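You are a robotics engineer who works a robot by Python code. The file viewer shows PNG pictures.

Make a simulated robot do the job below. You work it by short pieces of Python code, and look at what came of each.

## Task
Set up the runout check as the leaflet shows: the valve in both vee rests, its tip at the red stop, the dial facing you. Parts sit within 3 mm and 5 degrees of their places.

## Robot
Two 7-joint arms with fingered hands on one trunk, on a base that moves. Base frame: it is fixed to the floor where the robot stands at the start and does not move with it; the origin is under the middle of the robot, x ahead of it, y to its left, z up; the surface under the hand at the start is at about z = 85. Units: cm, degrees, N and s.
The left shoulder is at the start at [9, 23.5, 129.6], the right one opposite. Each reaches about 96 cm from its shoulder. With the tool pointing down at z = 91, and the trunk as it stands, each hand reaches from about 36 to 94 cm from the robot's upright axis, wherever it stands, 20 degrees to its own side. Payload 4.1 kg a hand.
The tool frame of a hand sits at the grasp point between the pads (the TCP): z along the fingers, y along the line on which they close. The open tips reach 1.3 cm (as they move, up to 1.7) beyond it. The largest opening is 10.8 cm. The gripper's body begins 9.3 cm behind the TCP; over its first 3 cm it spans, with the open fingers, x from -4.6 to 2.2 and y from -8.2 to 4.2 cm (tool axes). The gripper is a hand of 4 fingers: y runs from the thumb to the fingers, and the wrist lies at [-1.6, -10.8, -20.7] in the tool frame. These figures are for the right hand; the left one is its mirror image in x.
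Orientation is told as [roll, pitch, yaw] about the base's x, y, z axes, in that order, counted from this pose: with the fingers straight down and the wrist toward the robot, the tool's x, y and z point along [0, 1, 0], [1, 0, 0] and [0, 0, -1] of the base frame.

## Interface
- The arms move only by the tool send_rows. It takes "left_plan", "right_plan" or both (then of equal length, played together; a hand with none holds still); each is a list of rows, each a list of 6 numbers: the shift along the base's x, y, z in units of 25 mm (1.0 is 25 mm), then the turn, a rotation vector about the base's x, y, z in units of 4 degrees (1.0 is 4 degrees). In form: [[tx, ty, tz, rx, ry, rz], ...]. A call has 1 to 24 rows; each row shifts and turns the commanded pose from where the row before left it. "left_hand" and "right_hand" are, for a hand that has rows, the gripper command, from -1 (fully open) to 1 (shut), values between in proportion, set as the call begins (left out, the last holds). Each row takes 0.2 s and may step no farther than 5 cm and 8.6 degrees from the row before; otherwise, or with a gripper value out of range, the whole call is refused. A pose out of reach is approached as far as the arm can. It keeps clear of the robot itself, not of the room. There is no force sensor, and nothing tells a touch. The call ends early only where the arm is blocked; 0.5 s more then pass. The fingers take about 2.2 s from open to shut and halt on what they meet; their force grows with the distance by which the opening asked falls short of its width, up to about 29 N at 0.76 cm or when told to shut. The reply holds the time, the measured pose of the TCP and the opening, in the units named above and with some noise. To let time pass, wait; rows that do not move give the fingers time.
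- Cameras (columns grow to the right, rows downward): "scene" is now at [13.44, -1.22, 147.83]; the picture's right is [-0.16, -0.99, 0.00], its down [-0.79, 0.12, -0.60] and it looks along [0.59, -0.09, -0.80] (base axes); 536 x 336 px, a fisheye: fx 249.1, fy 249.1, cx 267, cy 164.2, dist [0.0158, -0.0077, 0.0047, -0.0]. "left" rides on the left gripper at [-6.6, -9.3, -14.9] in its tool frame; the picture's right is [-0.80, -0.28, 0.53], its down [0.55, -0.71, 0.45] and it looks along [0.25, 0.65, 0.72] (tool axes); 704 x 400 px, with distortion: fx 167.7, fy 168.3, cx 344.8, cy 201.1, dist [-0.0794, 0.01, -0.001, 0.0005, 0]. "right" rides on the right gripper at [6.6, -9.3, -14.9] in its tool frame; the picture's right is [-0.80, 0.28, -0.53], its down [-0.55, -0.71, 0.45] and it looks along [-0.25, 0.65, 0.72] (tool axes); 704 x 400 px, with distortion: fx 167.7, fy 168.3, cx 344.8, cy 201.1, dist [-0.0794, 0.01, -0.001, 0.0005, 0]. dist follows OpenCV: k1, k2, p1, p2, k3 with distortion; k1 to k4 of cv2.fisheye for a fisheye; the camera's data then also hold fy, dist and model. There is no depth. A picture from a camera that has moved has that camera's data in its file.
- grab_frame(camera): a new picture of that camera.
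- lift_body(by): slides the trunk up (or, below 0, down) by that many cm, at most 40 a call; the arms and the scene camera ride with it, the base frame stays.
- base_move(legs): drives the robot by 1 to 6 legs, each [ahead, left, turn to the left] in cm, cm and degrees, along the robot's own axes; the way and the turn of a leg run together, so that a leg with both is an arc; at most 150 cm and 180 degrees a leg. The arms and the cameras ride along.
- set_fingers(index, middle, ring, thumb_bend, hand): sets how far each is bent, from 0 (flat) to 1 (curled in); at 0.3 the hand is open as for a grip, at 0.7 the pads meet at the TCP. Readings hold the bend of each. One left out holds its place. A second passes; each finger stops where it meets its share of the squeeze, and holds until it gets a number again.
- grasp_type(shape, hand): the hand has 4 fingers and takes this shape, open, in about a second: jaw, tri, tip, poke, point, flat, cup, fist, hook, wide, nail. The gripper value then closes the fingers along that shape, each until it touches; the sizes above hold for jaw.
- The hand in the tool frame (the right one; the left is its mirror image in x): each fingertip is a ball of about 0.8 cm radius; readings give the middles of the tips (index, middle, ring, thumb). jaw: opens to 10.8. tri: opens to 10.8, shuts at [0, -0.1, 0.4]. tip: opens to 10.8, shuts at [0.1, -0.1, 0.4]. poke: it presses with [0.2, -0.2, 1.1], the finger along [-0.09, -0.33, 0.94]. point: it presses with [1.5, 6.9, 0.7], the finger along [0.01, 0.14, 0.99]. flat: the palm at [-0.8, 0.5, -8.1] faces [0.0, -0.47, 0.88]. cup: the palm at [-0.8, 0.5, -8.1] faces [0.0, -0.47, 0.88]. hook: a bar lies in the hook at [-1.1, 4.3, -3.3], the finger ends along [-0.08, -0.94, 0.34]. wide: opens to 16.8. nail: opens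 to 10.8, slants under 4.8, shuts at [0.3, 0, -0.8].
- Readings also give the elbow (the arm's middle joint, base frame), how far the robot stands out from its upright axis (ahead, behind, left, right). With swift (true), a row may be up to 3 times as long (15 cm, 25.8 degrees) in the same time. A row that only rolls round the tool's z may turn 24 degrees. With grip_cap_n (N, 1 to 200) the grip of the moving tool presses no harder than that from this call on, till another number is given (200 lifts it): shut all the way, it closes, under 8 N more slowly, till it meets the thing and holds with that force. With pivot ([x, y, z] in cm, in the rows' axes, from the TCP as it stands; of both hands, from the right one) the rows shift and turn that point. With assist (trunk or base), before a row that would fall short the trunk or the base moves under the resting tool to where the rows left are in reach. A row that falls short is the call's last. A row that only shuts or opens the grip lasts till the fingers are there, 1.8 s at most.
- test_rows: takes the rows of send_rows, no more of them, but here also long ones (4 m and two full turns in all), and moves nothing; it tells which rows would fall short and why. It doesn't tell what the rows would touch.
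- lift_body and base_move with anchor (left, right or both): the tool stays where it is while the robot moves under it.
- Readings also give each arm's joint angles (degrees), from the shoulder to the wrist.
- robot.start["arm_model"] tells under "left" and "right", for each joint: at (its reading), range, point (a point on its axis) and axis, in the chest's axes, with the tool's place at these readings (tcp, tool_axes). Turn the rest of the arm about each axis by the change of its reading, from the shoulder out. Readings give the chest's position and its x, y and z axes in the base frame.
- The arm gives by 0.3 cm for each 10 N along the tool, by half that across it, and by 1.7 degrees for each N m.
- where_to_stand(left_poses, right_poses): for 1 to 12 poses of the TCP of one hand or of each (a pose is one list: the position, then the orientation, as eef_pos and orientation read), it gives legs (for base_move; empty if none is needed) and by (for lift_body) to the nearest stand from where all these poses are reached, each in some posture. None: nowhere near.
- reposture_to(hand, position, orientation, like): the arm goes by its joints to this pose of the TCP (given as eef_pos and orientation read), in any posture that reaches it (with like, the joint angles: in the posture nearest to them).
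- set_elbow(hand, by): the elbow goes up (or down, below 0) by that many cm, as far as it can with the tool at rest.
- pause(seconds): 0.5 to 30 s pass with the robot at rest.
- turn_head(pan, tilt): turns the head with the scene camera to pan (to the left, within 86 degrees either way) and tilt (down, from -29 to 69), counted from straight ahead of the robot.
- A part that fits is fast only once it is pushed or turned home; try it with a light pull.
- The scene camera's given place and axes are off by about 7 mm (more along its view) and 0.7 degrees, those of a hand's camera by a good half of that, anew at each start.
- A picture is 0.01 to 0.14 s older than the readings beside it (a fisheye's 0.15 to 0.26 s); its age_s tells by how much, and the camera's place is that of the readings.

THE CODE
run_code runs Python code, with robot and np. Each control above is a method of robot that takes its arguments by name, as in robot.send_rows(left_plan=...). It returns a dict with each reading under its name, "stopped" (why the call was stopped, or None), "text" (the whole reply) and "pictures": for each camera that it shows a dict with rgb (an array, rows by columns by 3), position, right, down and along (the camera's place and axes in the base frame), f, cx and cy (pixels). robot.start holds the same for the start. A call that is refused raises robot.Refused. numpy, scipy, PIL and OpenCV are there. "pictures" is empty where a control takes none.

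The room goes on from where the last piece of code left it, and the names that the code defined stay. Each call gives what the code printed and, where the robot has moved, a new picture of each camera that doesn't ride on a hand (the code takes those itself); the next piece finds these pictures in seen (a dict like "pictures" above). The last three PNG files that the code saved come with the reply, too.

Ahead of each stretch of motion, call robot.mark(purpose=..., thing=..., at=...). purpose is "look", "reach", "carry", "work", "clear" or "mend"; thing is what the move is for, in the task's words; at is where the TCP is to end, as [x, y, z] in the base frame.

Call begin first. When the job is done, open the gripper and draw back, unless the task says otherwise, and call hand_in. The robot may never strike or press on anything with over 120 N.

Request:
begin()

```text
The code runs in /workdir/runs/start0.
clock: 0.0
left_eef_pos: [63.99, 18.36, 119.91]
left_orientation: [0.0, 0.1, 0.1]
left_opening: 10.76
left_shape: jaw
left_bend: [0.3, 0.3, 0.3, 0.3]
left_fingertips: [[-0.84, 6.09, 0.45], [1.0, 6.23, 0.44], [2.82, 6.2, 0.02], [0.72, -6.14, 0.22]]
left_joint angles: [67.0, 56.3, -44.4, 123.0, 58.0, -97.8, 70.2]
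left_elbow: [38.44, 47.99, 126.73]
right_eef_pos: [63.4, -24.85, 116.2]
right_orientation: [-0.1, 0.1, 0.0]
right_opening: 10.77
right_shape: jaw
right_bend: [0.3, 0.3, 0.3, 0.3]
right_fingertips: [[0.97, 6.16, 0.37], [-1.02, 6.19, 0.32], [-2.8, 6.17, -0.03], [-0.68, -6.12, 0.19]]
right_joint angles: [46.5, 37.0, -15.3, 122.6, 38.7, -115.6, 44.9]
right_elbow: [36.81, -42.02, 110.73]
trunk travel left (down, up): [-79.0, 15.0]
robot x, y, heading: [-0.38, -0.22, 0.2]
stands out: [72.2, 28.9, 55.7, 50.1]
chest position: [0.52, 0.1, 128.32]
chest axes: [[1.0, 0.0, -0.0044], [0.0, 1.0, 0.0], [0.0044, 0.0, 1.0]]
head pan, tilt: [-9.0, 53.1]
at 0 s; pictures: scene
```

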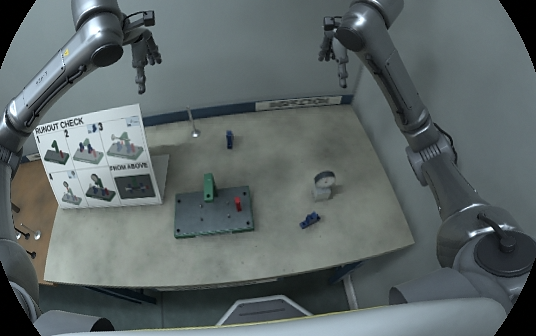

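```python
from PIL import Image
import cv2
print(robot.start.keys())
print(robot.start['arm_model'])
def save(p,name,scale=1,box=None):
    im=Image.fromarray(p['rgb'])
    if box: im=im.crop(box)
    if scale!=1: im=im.resize((int(im.width*scale),int(im.height*scale)),Image.LANCZOS)
    im.save(name)
def grab(c):
    r=robot.grab_frame(camera=c)
    return r['pictures'][c]
S0=grab('scene');L0=grab('left');R0=grab('right')
for p in (S0,L0,R0): print({k:v for k,v in p.items() if k!='rgb'})
save(S0,'s0.png',3);save(L0,'l0.png',2);save(R0,'r0.png',2)
```

```text
dict_keys(['stopped', 'text', 'clock', 'left_eef_pos', 'left_orientation', 'left_opening', 'left_shape', 'left_bend', 'left_fingertips', 'left_joint angles', 'left_elbow', 'right_eef_pos', 'right_orientation', 'right_opening', 'right_shape', 'right_bend', 'right_fingertips', 'right_joint angles', 'right_elbow', 'trunk travel left (down, up)', 'robot x, y, heading', 'stands out', 'chest position', 'chest axes', 'head pan, tilt', 'pictures', 'arm_model'])
{'left': {'at': [67.04, 56.26, -44.4, 123.0, 58.0, -97.81, 70.22], 'range': [[-66.0, 170.0], [-23.0, 147.0], [-147.0, 147.0], [2.0, 144.0], [-164.0, 164.0], [-115.0, 115.0], [-172.0, 172.0]], 'point': [[6.44, 16.56, 0.06], [8.43, 23.53, 1.34], [16.65, 31.47, 0.19], [37.98, 47.92, -1.52], [42.98, 38.76, 2.04], [51.97, 20.04, 12.76], [55.31, 20.04, 8.39]], 'axis': [[0.0013, -0.9553, -0.2956], [0.3862, -0.2721, 0.8814], [-0.7153, -0.6917, 0.0998], [0.146, -0.2876, -0.9466], [-0.1836, 0.9323, -0.3115], [-0.747, -0.3383, -0.5723], [-0.6081, -0.0002, 0.7939]], 'slides': [False, False, False, False, False, False, False], 'tcp': [62.96, 18.42, -7.85], 'tool_axes': [[-0.0001, 1.0, 0.0002], [1.0, 0.0001, 0.0079], [0.0079, 0.0002, -1.0]]}, 'right': {'at': [46.47, 37.02, -15.34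, 122.56, 38.72, -115.63, 44.9], 'range': [[-66.0, 170.0], [-23.0, 147.0], [-147.0, 147.0], [2.0, 144.0], [-164.0, 164.0], [-115.0, 115.0], [-172.0, 172.0]], 'point': [[6.44, -16.57, 0.06], [8.01, -23.73, 0.71], [15.87, -29.65, -5.21], [36.5, -42.12, -17.34], [42.14, -36.05, -10.06], [51.28, -26.38, 9.16], [54.62, -26.38, 4.79]], 'axis': [[-0.0013, -0.9554, 0.2955], [-0.6857, -0.2142, -0.6957], [0.6843, -0.5155, -0.5157], [-0.058, -0.7435, 0.6663], [0.2444, 0.6365, 0.7315], [0.5602, -0.7084, 0.4293], [0.6079, -0.0005, -0.794]], 'slides': [False, False, False, False, False, False, False], 'tcp': [62.26, -24.77, -11.46], 'tool_axes': [[0.0004, 1.0, -0.0003], [1.0, -0.0004, 0.0076], [0.0076, -0.0003, -1.0]]}}
{'position': array([ 13.44,  -1.22, 147.83]), 'right': array([-1.561e-01, -9.877e-01,  7.000e-04]), 'down': array([-0.7923,  0.1248, -0.5972]), 'along': array([ 0.5898, -0.0938, -0.8021]), 'f': 249.1, 'cx': 267.0, 'cy': 164.2, 'fy': 249.1, 'dist': array([ 0.0158, -0.0077,  0.0047, -0.    ]), 'model': 'fisheye', 'age_s': 0.195}
{'position': array([ 54.77,  11.87, 134.68]), 'right': array([-0.2835, -0.7978, -0.5322]), 'down': array([-0.7056,  0.5493, -0.4476]), 'along': array([ 0.6495,  0.2487, -0.7186]), 'f': 167.7, 'cx': 344.8, 'cy': 201.1, 'fy': 168.3, 'dist': array([-0.0794,  0.01  , -0.001 ,  0.0005,  0.    ]), 'model': 'radial', 'age_s': 0.045}
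{'position': array([ 54.03, -17.94, 131.03]), 'right': array([ 0.2833, -0.7973,  0.533 ]), 'down': array([-0.7066, -0.5492, -0.4461]), 'along': array([ 0.6485, -0.2502, -0.719 ]), 'f': 167.7, 'cx': 344.8, 'cy': 201.1, 'fy': 168.3, 'dist': array([-0.0794,  0.01  , -0.001 ,  0.0005,  0.    ]), 'model': 'radial', 'age_s': 0.03}
at 0 s; pictures: s0.png, l0.png, r0.png
```

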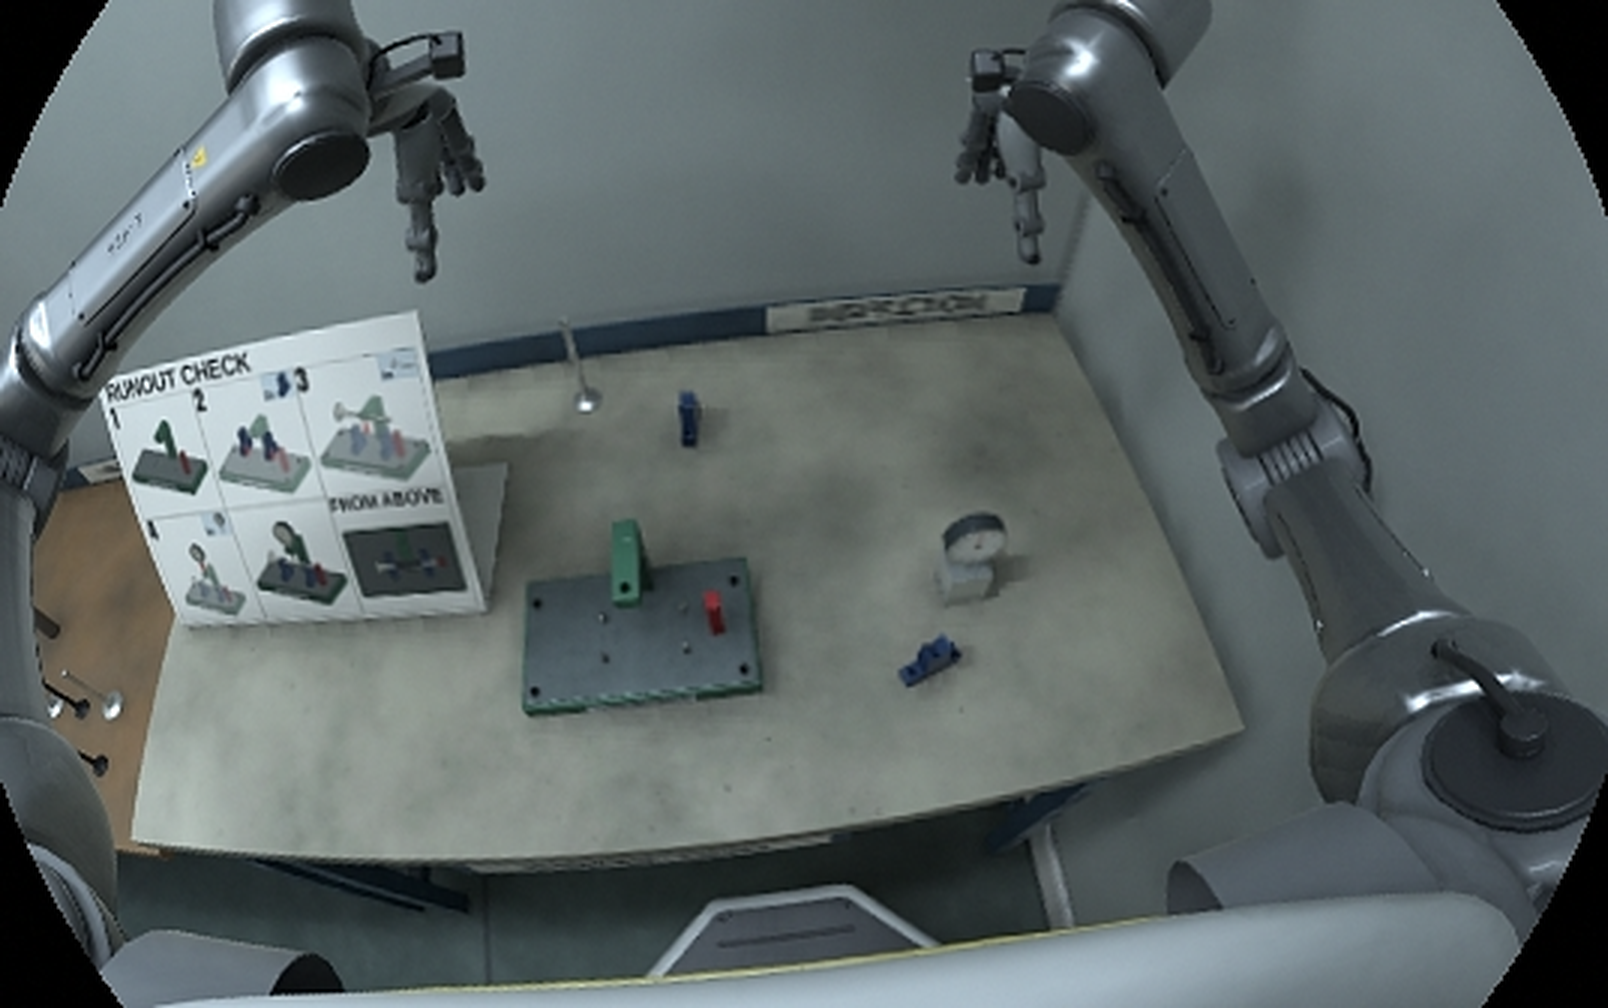

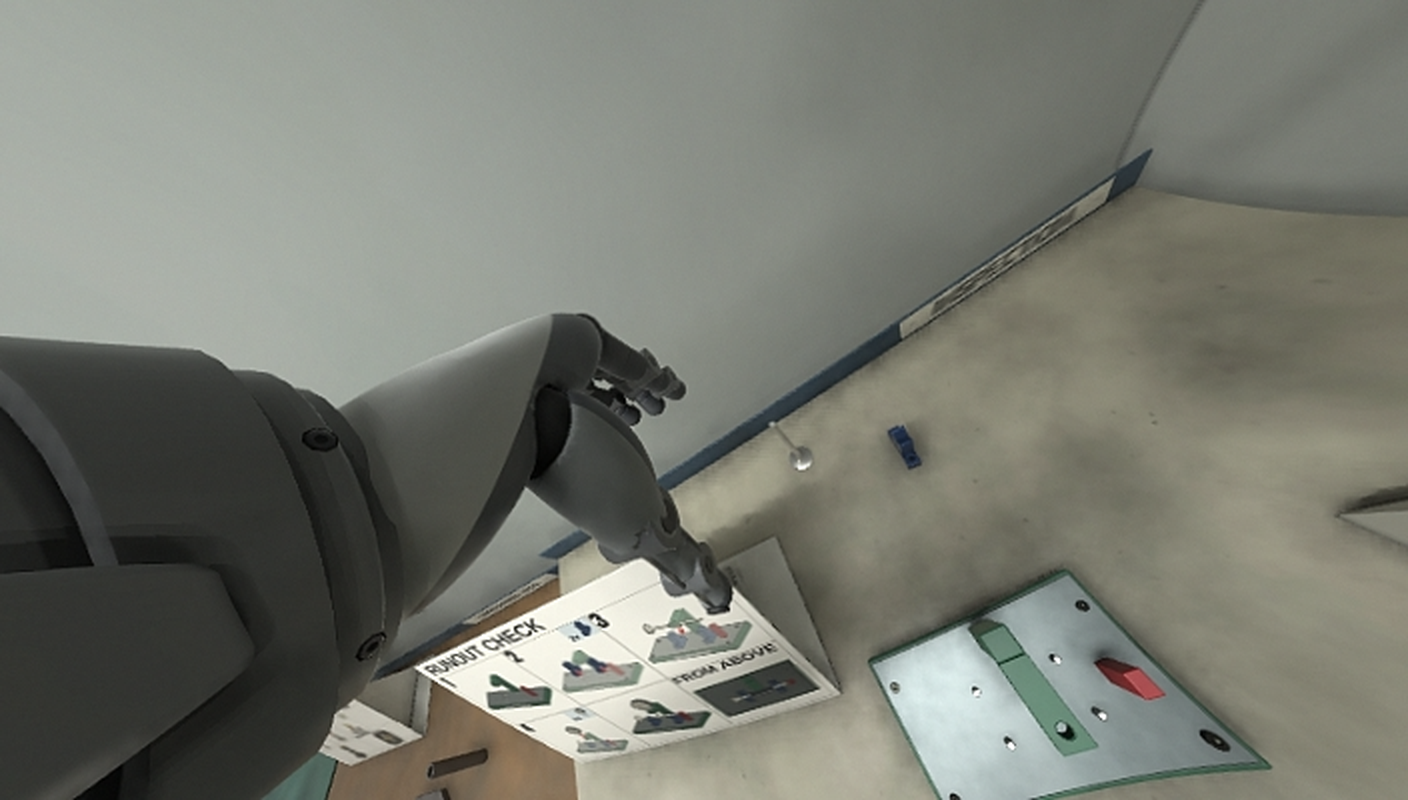

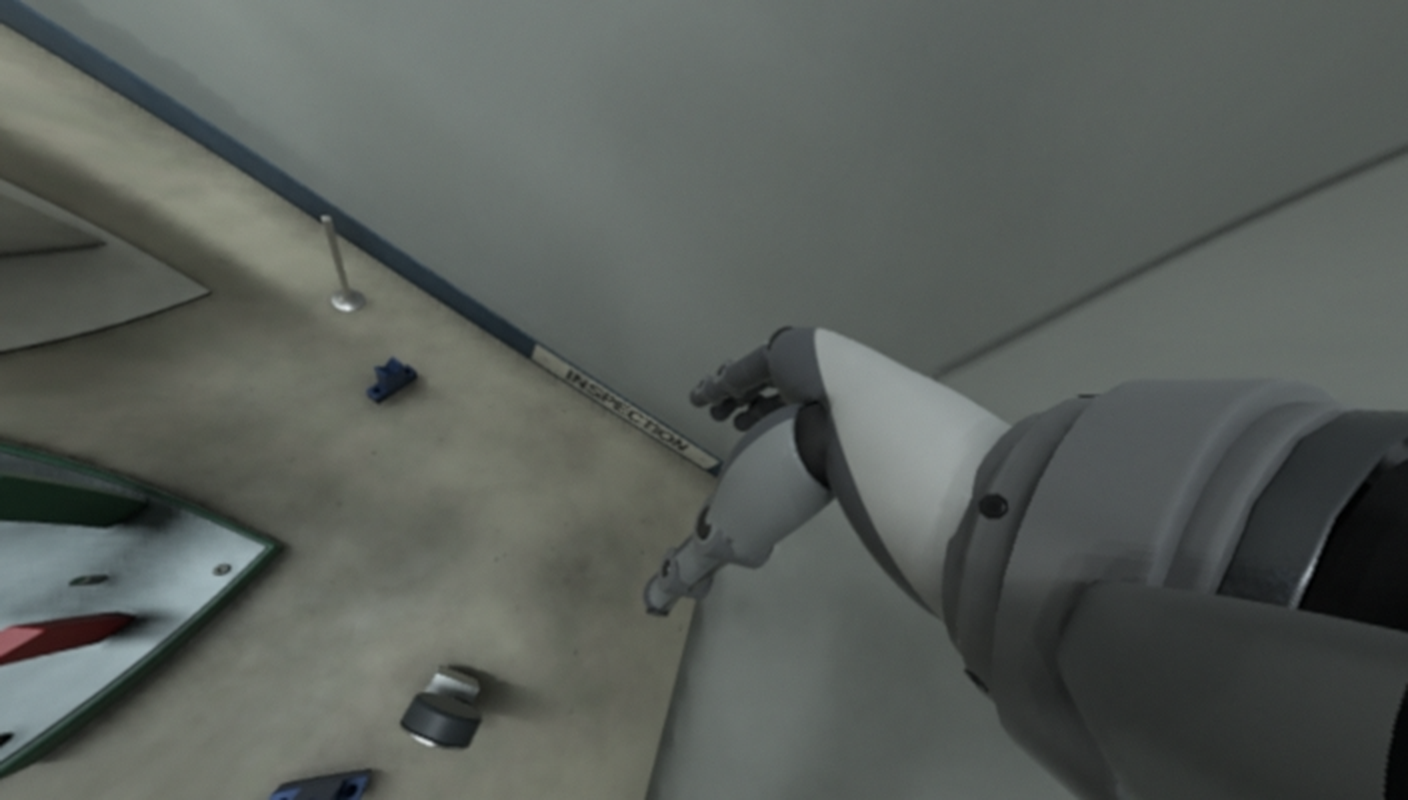

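```python
def avg(c,n=8):
    ps=[grab(c) for i in range(n)]
    p=dict(ps[-1]); p['rgb']=np.clip(np.mean([q['rgb'].astype(float) for q in ps],0),0,255).astype(np.uint8)
    for k in ('position','right','down','along'): p[k]=np.mean([q[k] for q in ps],0)
    return p
S0=avg('scene');L0=avg('left');R0=avg('right')
save(S0,'a.png',9,(25,95,175,215));save(L0,'b.png',7,(200,270,430,390));save(S0,'c.png',7,(165,100,350,245))
```

```text
at 0 s; pictures: a.png, b.png, c.png
```

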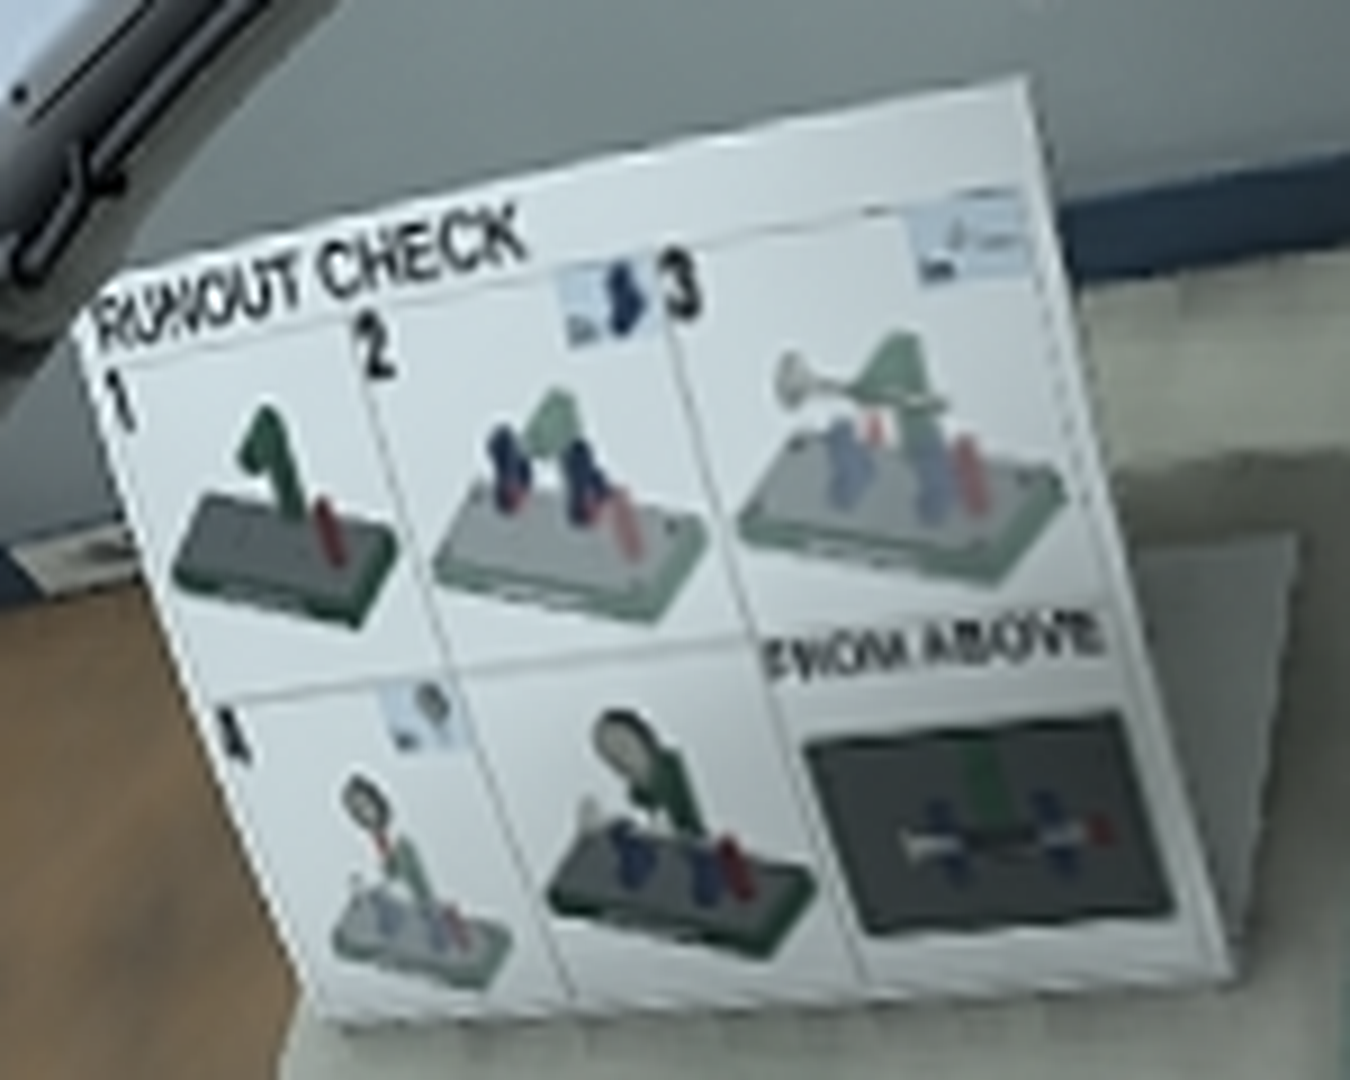

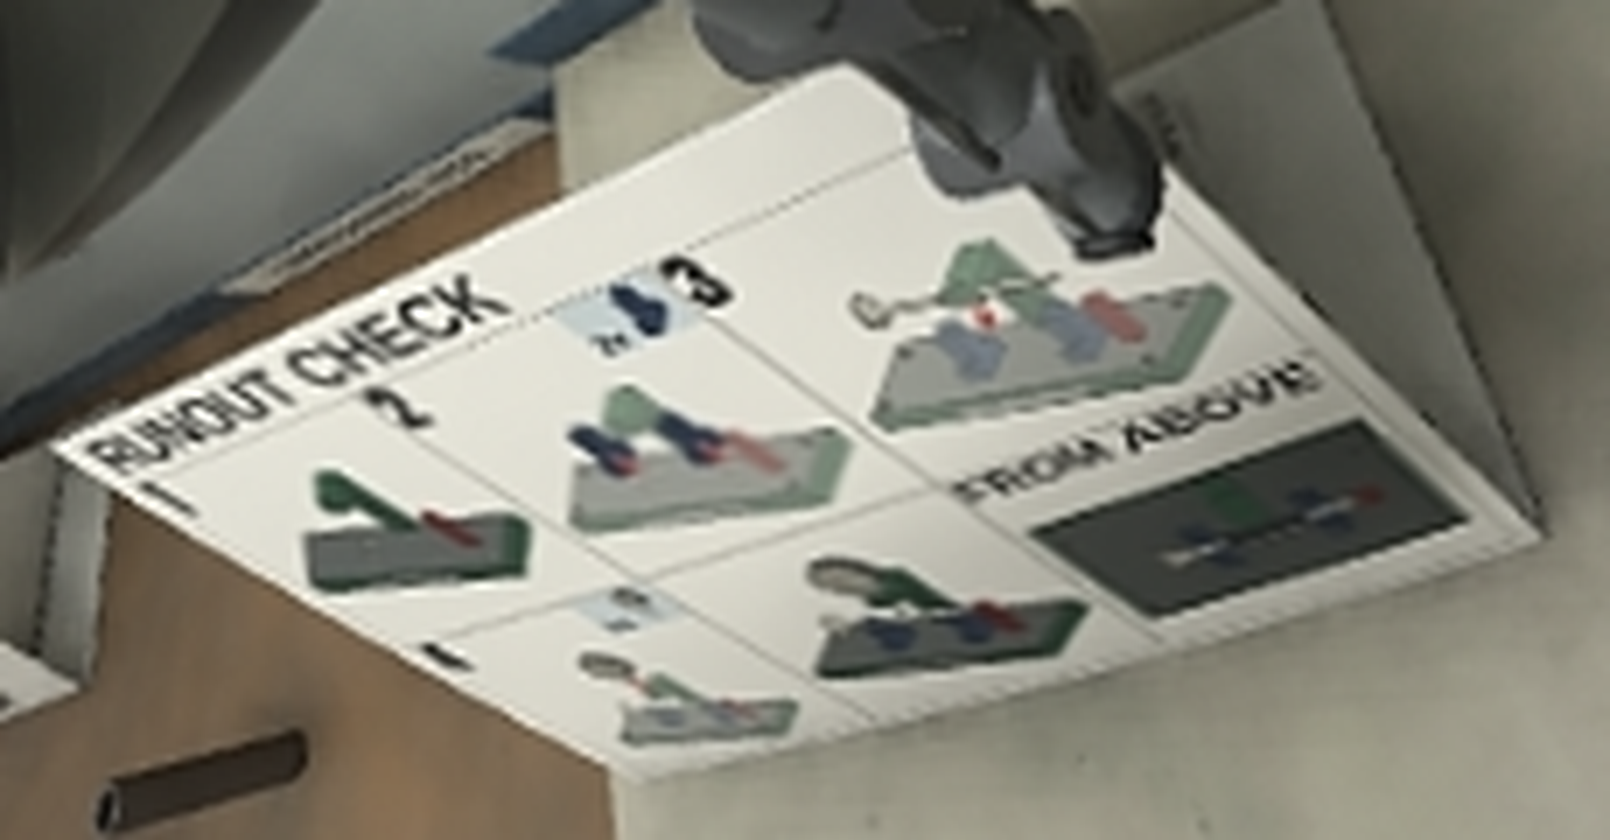

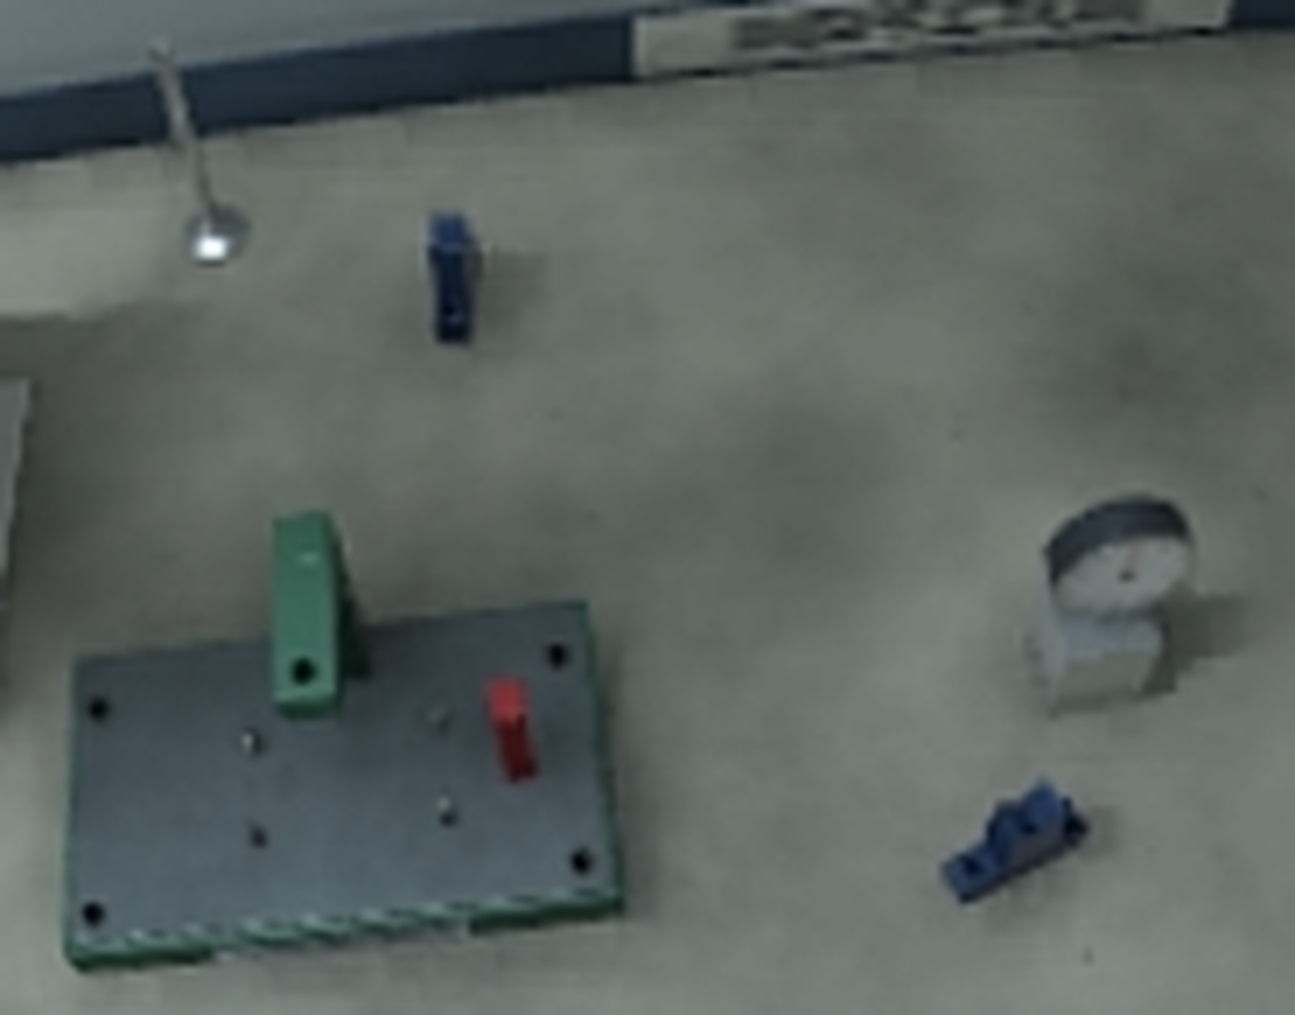

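```python
import time
from scipy.spatial.transform import Rotation as Rot
from scipy.optimize import least_squares
def Kof(p): return np.array([[p['f'],0,p['cx']],[0,p['fy'],p['cy']],[0,0,1.]])
def Rcam(p):
    M=np.array([p['right'],p['down'],p['along']]).T
    u,s,vt=np.linalg.svd(M); return u@vt
def proj(p,P):
    P=np.atleast_2d(np.array(P,float)); Q=(P-p['position'])@Rcam(p)
    d=p['dist']
    if p['model']=='fisheye':
        r=np.hypot(Q[:,0],Q[:,1]);th=np.arctan2(r,Q[:,2])
        td=th*(1+d[0]*th**2+d[1]*th**4+d[2]*th**6+d[3]*th**8)
        x=Q[:,0]/r*td;y=Q[:,1]/r*td
    else:
        a=Q[:,0]/Q[:,2];b=Q[:,1]/Q[:,2];r2=a*a+b*b
        k=1+d[0]*r2+d[1]*r2**2+d[4]*r2**3
        x=a*k+2*d[2]*a*b+d[3]*(r2+2*a*a);y=b*k+d[2]*(r2+2*b*b)+2*d[3]*a*b
    return np.c_[p['f']*x+p['cx'],p['fy']*y+p['cy']]
def ray(p,uv):
    x=(uv[0]-p['cx'])/p['f'];y=(uv[1]-p['cy'])/p['fy'];d=p['dist']
    if p['model']=='fisheye':
        td=np.hypot(x,y);th=td
        for i in range(30): th=td/(1+d[0]*th**2+d[1]*th**4+d[2]*th**6+d[3]*th**8)
        v=np.array([x/td*np.sin(th),y/td*np.sin(th),np.cos(th)])
    else:
        a,b=x,y
        for i in range(200):
            r2=a*a+b*b;k=1+d[0]*r2+d[1]*r2**2+d[4]*r2**3
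            a,b=(x-2*d[2]*a*b-d[3]*(r2+2*a*a))/k,(y-d[2]*(r2+2*b*b)-2*d[3]*a*b)/k
        v=np.array([a,b,1.]);v/=np.linalg.norm(v)
    return Rcam(p)@v
def onz(p,uv,z):
    v=ray(p,uv);return p['position']+v*(z-p['position'][2])/v[2]
def tri(obs):
    A=np.zeros((3,3));b=np.zeros(3)
    for p,uv in obs:
        v=ray(p,uv);M=np.eye(3)-np.outer(v,v);A+=M;b+=M@p['position']
    X=np.linalg.solve(A,b)
    return X,[np.round(proj(p,X)[0]-np.array(uv),1) for p,uv in obs]
from PIL import ImageDraw
def zoom(p,name,box,s,pts=None,lines=None,gamma=1.0,grid=10):
    # pixel (u,v) centre is at ((u-x0+.5)*s,(v-y0+.5)*s)
    a=p['rgb']
    if gamma!=1: a=(255*(a/255.)**gamma).astype(np.uint8)
    im=Image.fromarray(a).crop(box);im=im.resize((im.width*s,im.height*s),Image.BICUBIC)
    d=ImageDraw.Draw(im);x0,y0=box[:2]
    T=lambda q:((q[0]-x0+.5)*s,(q[1]-y0+.5)*s)
    if grid:
        for u in range(-(-x0//grid)*grid,box[2],grid):
            X=T((u,0))[0];d.line([(X,0),(X,8)],fill=(255,255,0));d.text((X+2,8),str(u),fill=(255,255,0))
        for v in range(-(-y0//grid)*grid,box[3],grid):
            Y=T((0,v))[1];d.line([(0,Y),(8,Y)],fill=(255,255,0));d.text((10,Y-4),str(v),fill=(255,255,0))
    if pts is not None:
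        for q in proj(p,pts):
            X,Y=T(q);d.ellipse([X-2,Y-2,X+2,Y+2],fill=(255,0,255))
    if lines is not None:
        for L in lines:
            d.line([T(q) for q in proj(p,L)],fill=(255,255,0),width=1)
    if name: im.save(name)
    return im
def Z(box,s,X,Y): return (X/s-.5+box[0],Y/s-.5+box[1])
np.set_printoptions(precision=2,suppress=True,linewidth=150)
zoom(L0,'a.png',(425,275,645,400),7);zoom(R0,'b.png',(0,200,260,400),6,gamma=.7);zoom(S0,'c.png',(168,165,268,245),14,gamma=.8)
```

```text
at 0 s; pictures: a.png, b.png, c.png
```

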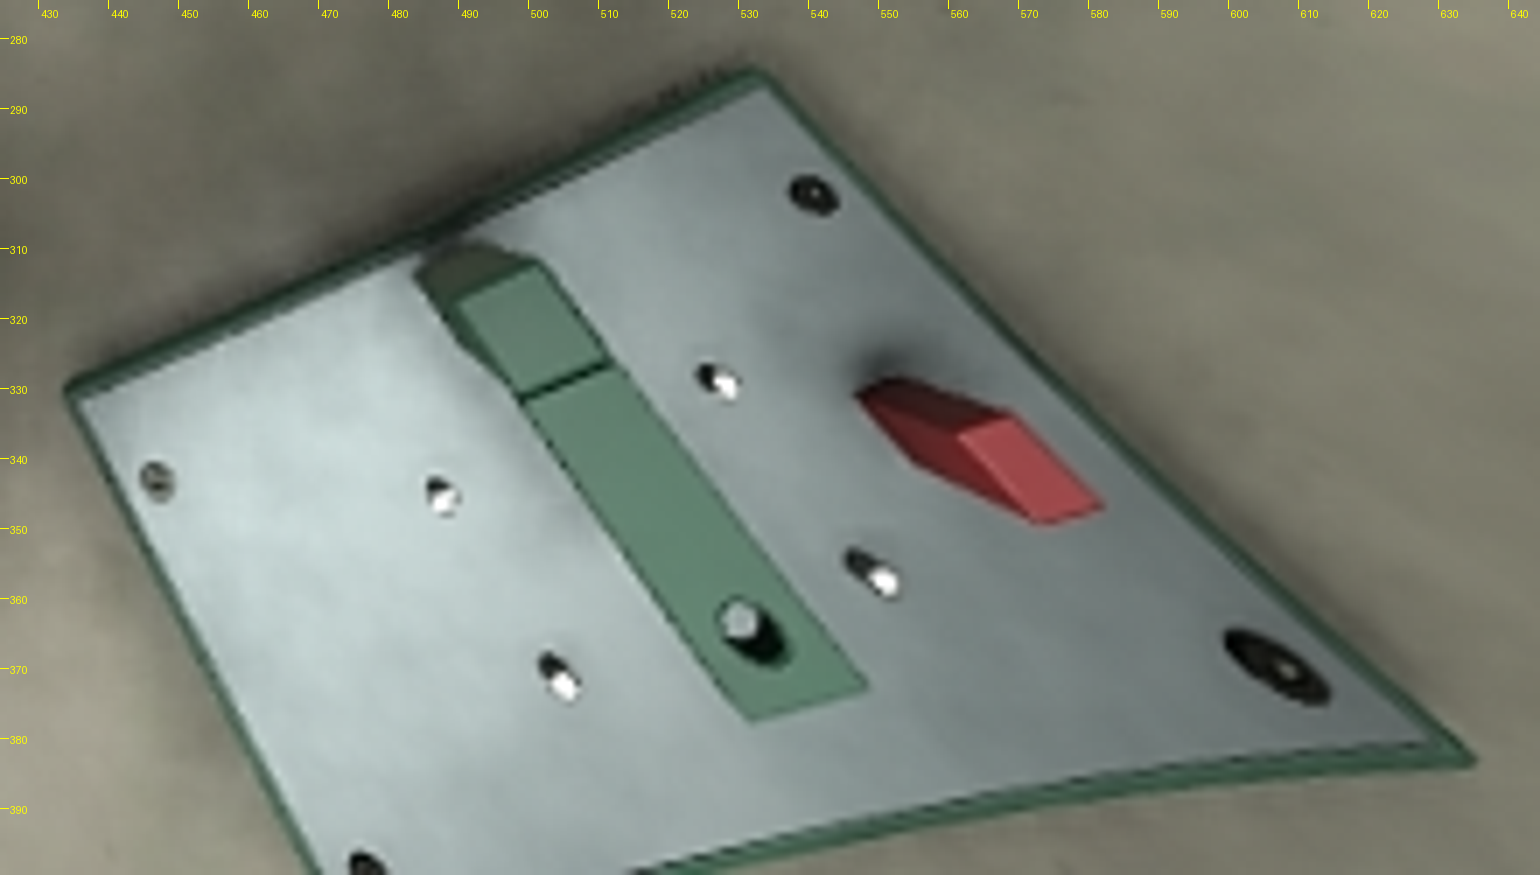

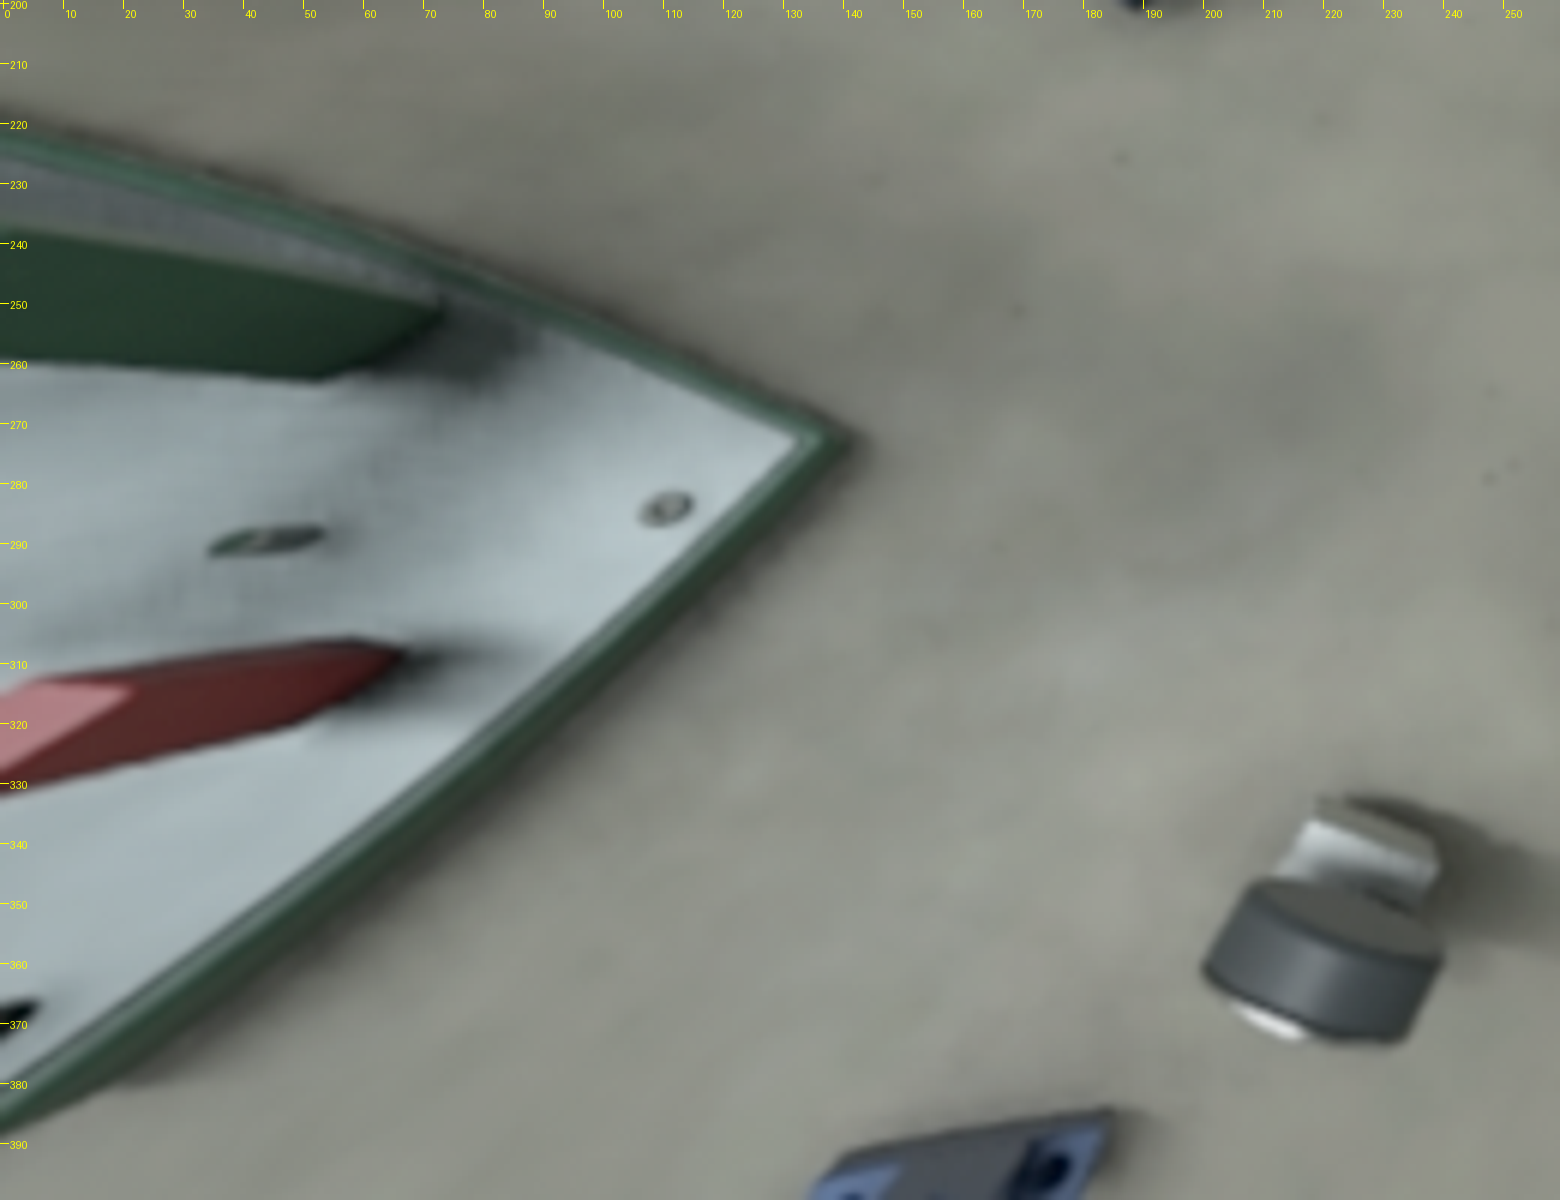

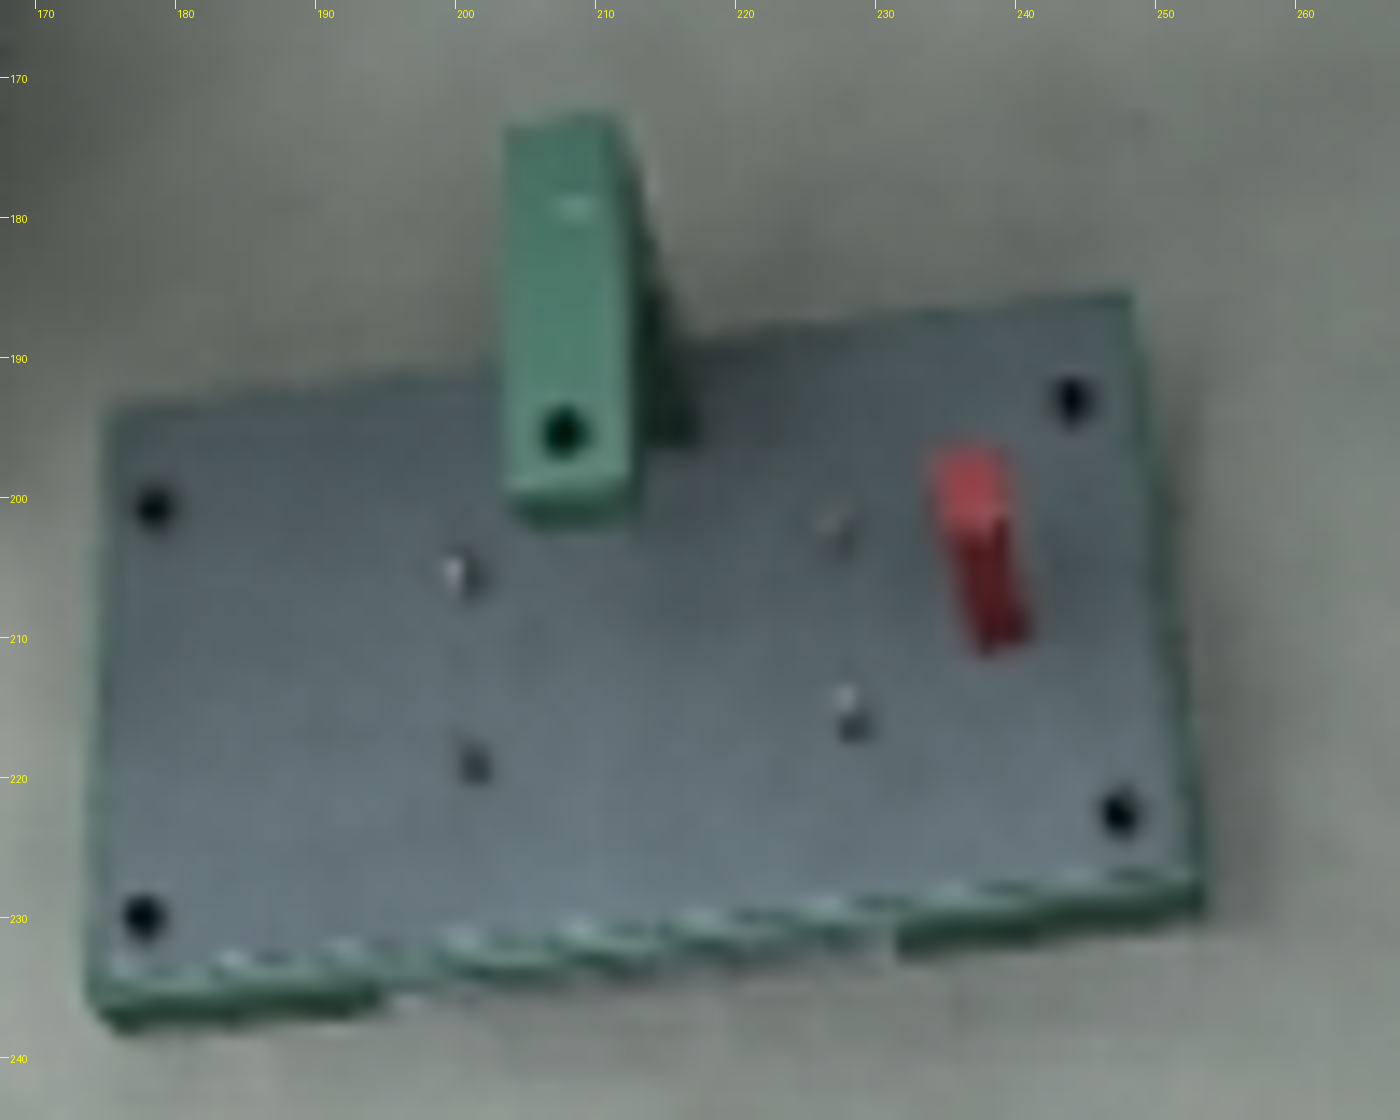

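```python
bL=(425,275,645,400);bR=(0,200,260,400);bS=(168,165,268,245)
l=lambda X,Y:(L0,Z(bL,7,X,Y)); r=lambda X,Y:(R0,Z(bR,6,X,Y)); s=lambda X,Y:(S0,Z(bS,14,X,Y))
F0={
'screwFR':[l(814,195),r(666,509),s(1072,400)],
'screwFL':[l(157,482),s(154,508)],
'screwNR':[l(1278,666),s(1120,813)],
'pinFLb':[l(436,488),s(465,585)],
'pinNLb':[l(550,664),s(477,772)],
'pinFRb':[l(709,376),r(308,537),s(838,538)],
'pinNRb':[l(857,560),s(853,728)],
'pinFRt':[l(730,390),r(212,552)],
'hole':[l(752,631),s(565,432)],
'redFR':[l(1012,412),r(135,688),s(1003,445)],
'redFL':[l(958,432),r(35,680),s(931,450)],
'armNL':[l(752,720),s(506,495)],
'armNR':[l(870,686),s(632,487)],
'cornerFR':[l(762,83),r(800,437)],
}
for k,o in F0.items(): print(k,*tri(o))
zoom(L0,'a.png',(375,200,475,245),14,gamma=.8);zoom(R0,'b.png',(150,100,220,210),10,gamma=.7);zoom(S0,'c.png',(290,160,345,235),14,gamma=.7)
```

```text
screwFR [48.74 -0.31 87.32] [array([ 1.5, -0.2]), array([ 0.3, -1.7]), array([-0.1,  0.7])]
screwFL [48.71 18.76 87.78] [array([ 0.9, -0.8]), array([-0.8,  0.2])]
screwNR [39.78 -0.21 87.5 ] [array([ 0.3, -0.3]), array([-0.2,  0.1])]
pinFLb [46.31 12.19 87.51] [array([ 0.5, -0.5]), array([-0.5,  0.2])]
pinNLb [42.29 12.11 87.33] [array([ 0.6, -0.6]), array([-0.6,  0.2])]
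pinFRb [46.28  4.56 87.15] [array([ 1.4, -0.7]), array([-0.6, -2.4]), array([0.1, 1. ])]
pinNRb [42.34  4.7  87.25] [array([ 0.5, -0.5]), array([-0.4,  0.2])]
pinFRt [45.83  4.72 87.75] [array([0.7, 0.9]), array([ 2.4, -1.3])]
hole [44.25  8.42 96.32] [array([ 0.7, -0.7]), array([-0.5,  0.2])]
redFR [45.    0.98 92.43] [array([ 1.8, -0.4]), array([ 0.7, -2.1]), array([-0.2,  0.7])]
redFL [45.    2.13 92.45] [array([ 1.2, -0.5]), array([-1.4, -2.6]), array([0.5, 0.9])]
armNL [43.15  9.45 96.33] [array([ 0.5, -0.5]), array([-0.4,  0.1])]
armNR [43.13  7.3  96.12] [array([ 0.6, -0.6]), array([-0.4,  0.2])]
cornerFR [51.22 -1.23 86.54] [array([0.6, 0.6]), array([ 0.7, -0.7])]
at 0 s; pictures: a.png, b.png, c.png
```

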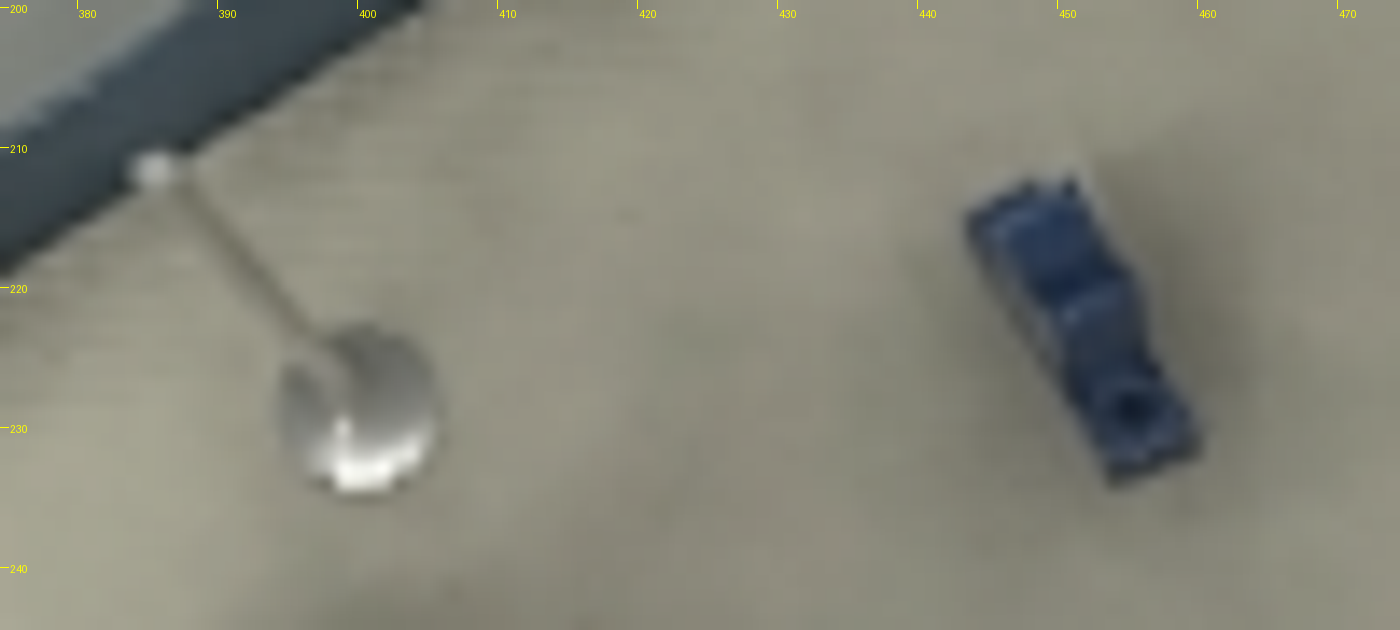

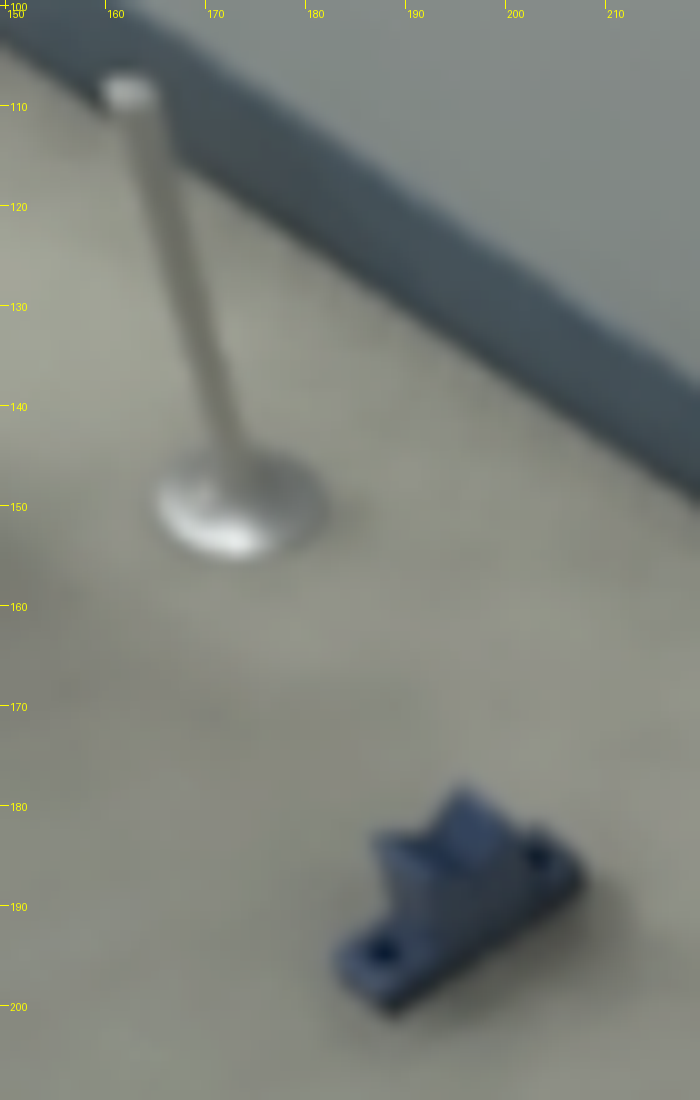

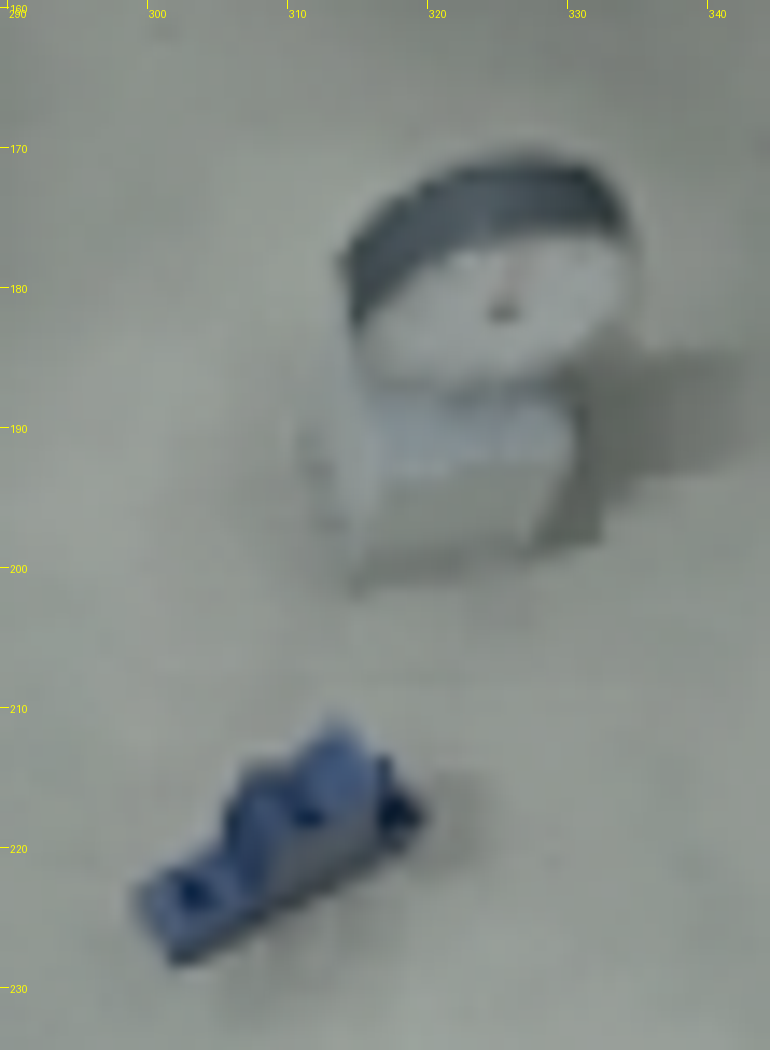

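```python
l2=lambda X,Y:(L0,Z((375,200),14,X,Y)); r2=lambda X,Y:(R0,Z((150,100),10,X,Y)); s2=lambda X,Y:(S0,Z((290,160),14,X,Y)); s3=lambda X,Y:(S0,Z((165,100),7,X,Y))
sa=lambda X,Y:(S0,Z((0,0),3,X,Y)); la=lambda X,Y:(L0,Z((0,0),2,X,Y)); ra=lambda X,Y:(R0,Z((0,0),2,X,Y))
G0={'vtip':[l2(153,168),r2(128,90),s3(160,55)],
'vhead':[l2(358,408),r2(243,500),s3(216,235)],
'v1hole':[l2(1133,405),r2(384,950),s3(452,310)],
'v2holeR':[r(1046,1170),s2(395,815)],
'leafTR':[la(645,557),sa(416,311)],
'leafBR':[la(841,692),sa(487,611)],
'leafBack':[la(776,537),sa(508,463),ra(210,292)],
'leafTL':[la(415,665),sa(98,385)],
'tabFR':[la(1140,186),sa(1052,313)],
'sign':[la(903,338),sa(767,335),ra(531,358)],
}
for k,o in G0.items(): print(k,*tri(o))
for X,Y in [(133,838),(1243,729),(700,855)]: print(onz(*sa(X,Y),85))
print('v2',onz(*s2(192,892),85.9),onz(*s2(395,815),85.9))
print('v1',onz(*r2(384,950),85.9),onz(*r2(536,855),85.9))
print('valve rim',onz(*r2(155,497),85.3),onz(*r2(330,507),85.3),onz(*l2(277,408),85.3),onz(*l2(438,408),85.3))
print('dial',onz(*s2(358,598),85),onz(*s2(530,555),85),onz(*r(1320,797),85),onz(*r(1425,825),85))
zoom(S0,'a.png',(90,0,180,105),10,gamma=.7);zoom(S0,'b.png',(300,0,390,105),10,gamma=.7)
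```

```text
vtip [77.33 15.25 97.16] [array([2.1, 0.4]), array([ 1.8, -1.5]), array([-1.3,  0.4])]
vhead [77.04 15.1  84.92] [array([ 1.9, -0.4]), array([ 0.9, -1.8]), array([-1.1,  1.1])]
v1hole [68.61  2.98 86.34] [array([ 1.8, -0.1]), array([ 1. , -1.5]), array([-0.8,  0.8])]
v2holeR [ 38.82 -19.02  85.98] [array([1.2, 1.5]), array([-1.1, -0.1])]
leafTR [ 63.18  24.84 113.54] [array([12.6, -3.1]), array([-6.7, -2.3])]
leafBR [49.75 24.72 85.73] [array([ 0.9, -0.6]), array([-0.8,  0.1])]
leafBack [68.53 23.98 85.21] [array([ 1.6, -0.6]), array([-0.5,  1.2]), array([-0.1, -2.5])]
leafTL [ 65.39  64.49 111.95] [array([1.7, 0.1]), array([-0.7, -0.8])]
tabFR [ 85.83 -47.72  83.82] [array([ 0.5, -1.3]), array([-0.3,  0.7])]
sign [84.75 -7.59 85.41] [array([1.4, 0.8]), array([-1.1,  0.1]), array([ 1.5, -0.6])]
[26.1  67.94 85.  ]
[ 25.14 -46.12  85.  ]
[24.5  5.5 85. ]
v2 [ 37.9 -15.   85.9] [ 38.77 -19.33  85.9 ]
v1 [68.32  3.06 85.9 ] [72.24  2.47 85.9 ]
valve rim [75.03 15.78 85.3 ] [77.46 13.15 85.3 ] [78.05 17.16 85.3 ] [76.14 14.17 85.3 ]
dial [ 44.04 -20.09  85.  ] [ 44.37 -23.96  85.  ] [ 48.19 -19.89  85.  ] [ 48.53 -23.34  85.  ]
at 0 s; pictures: a.png, b.png
```

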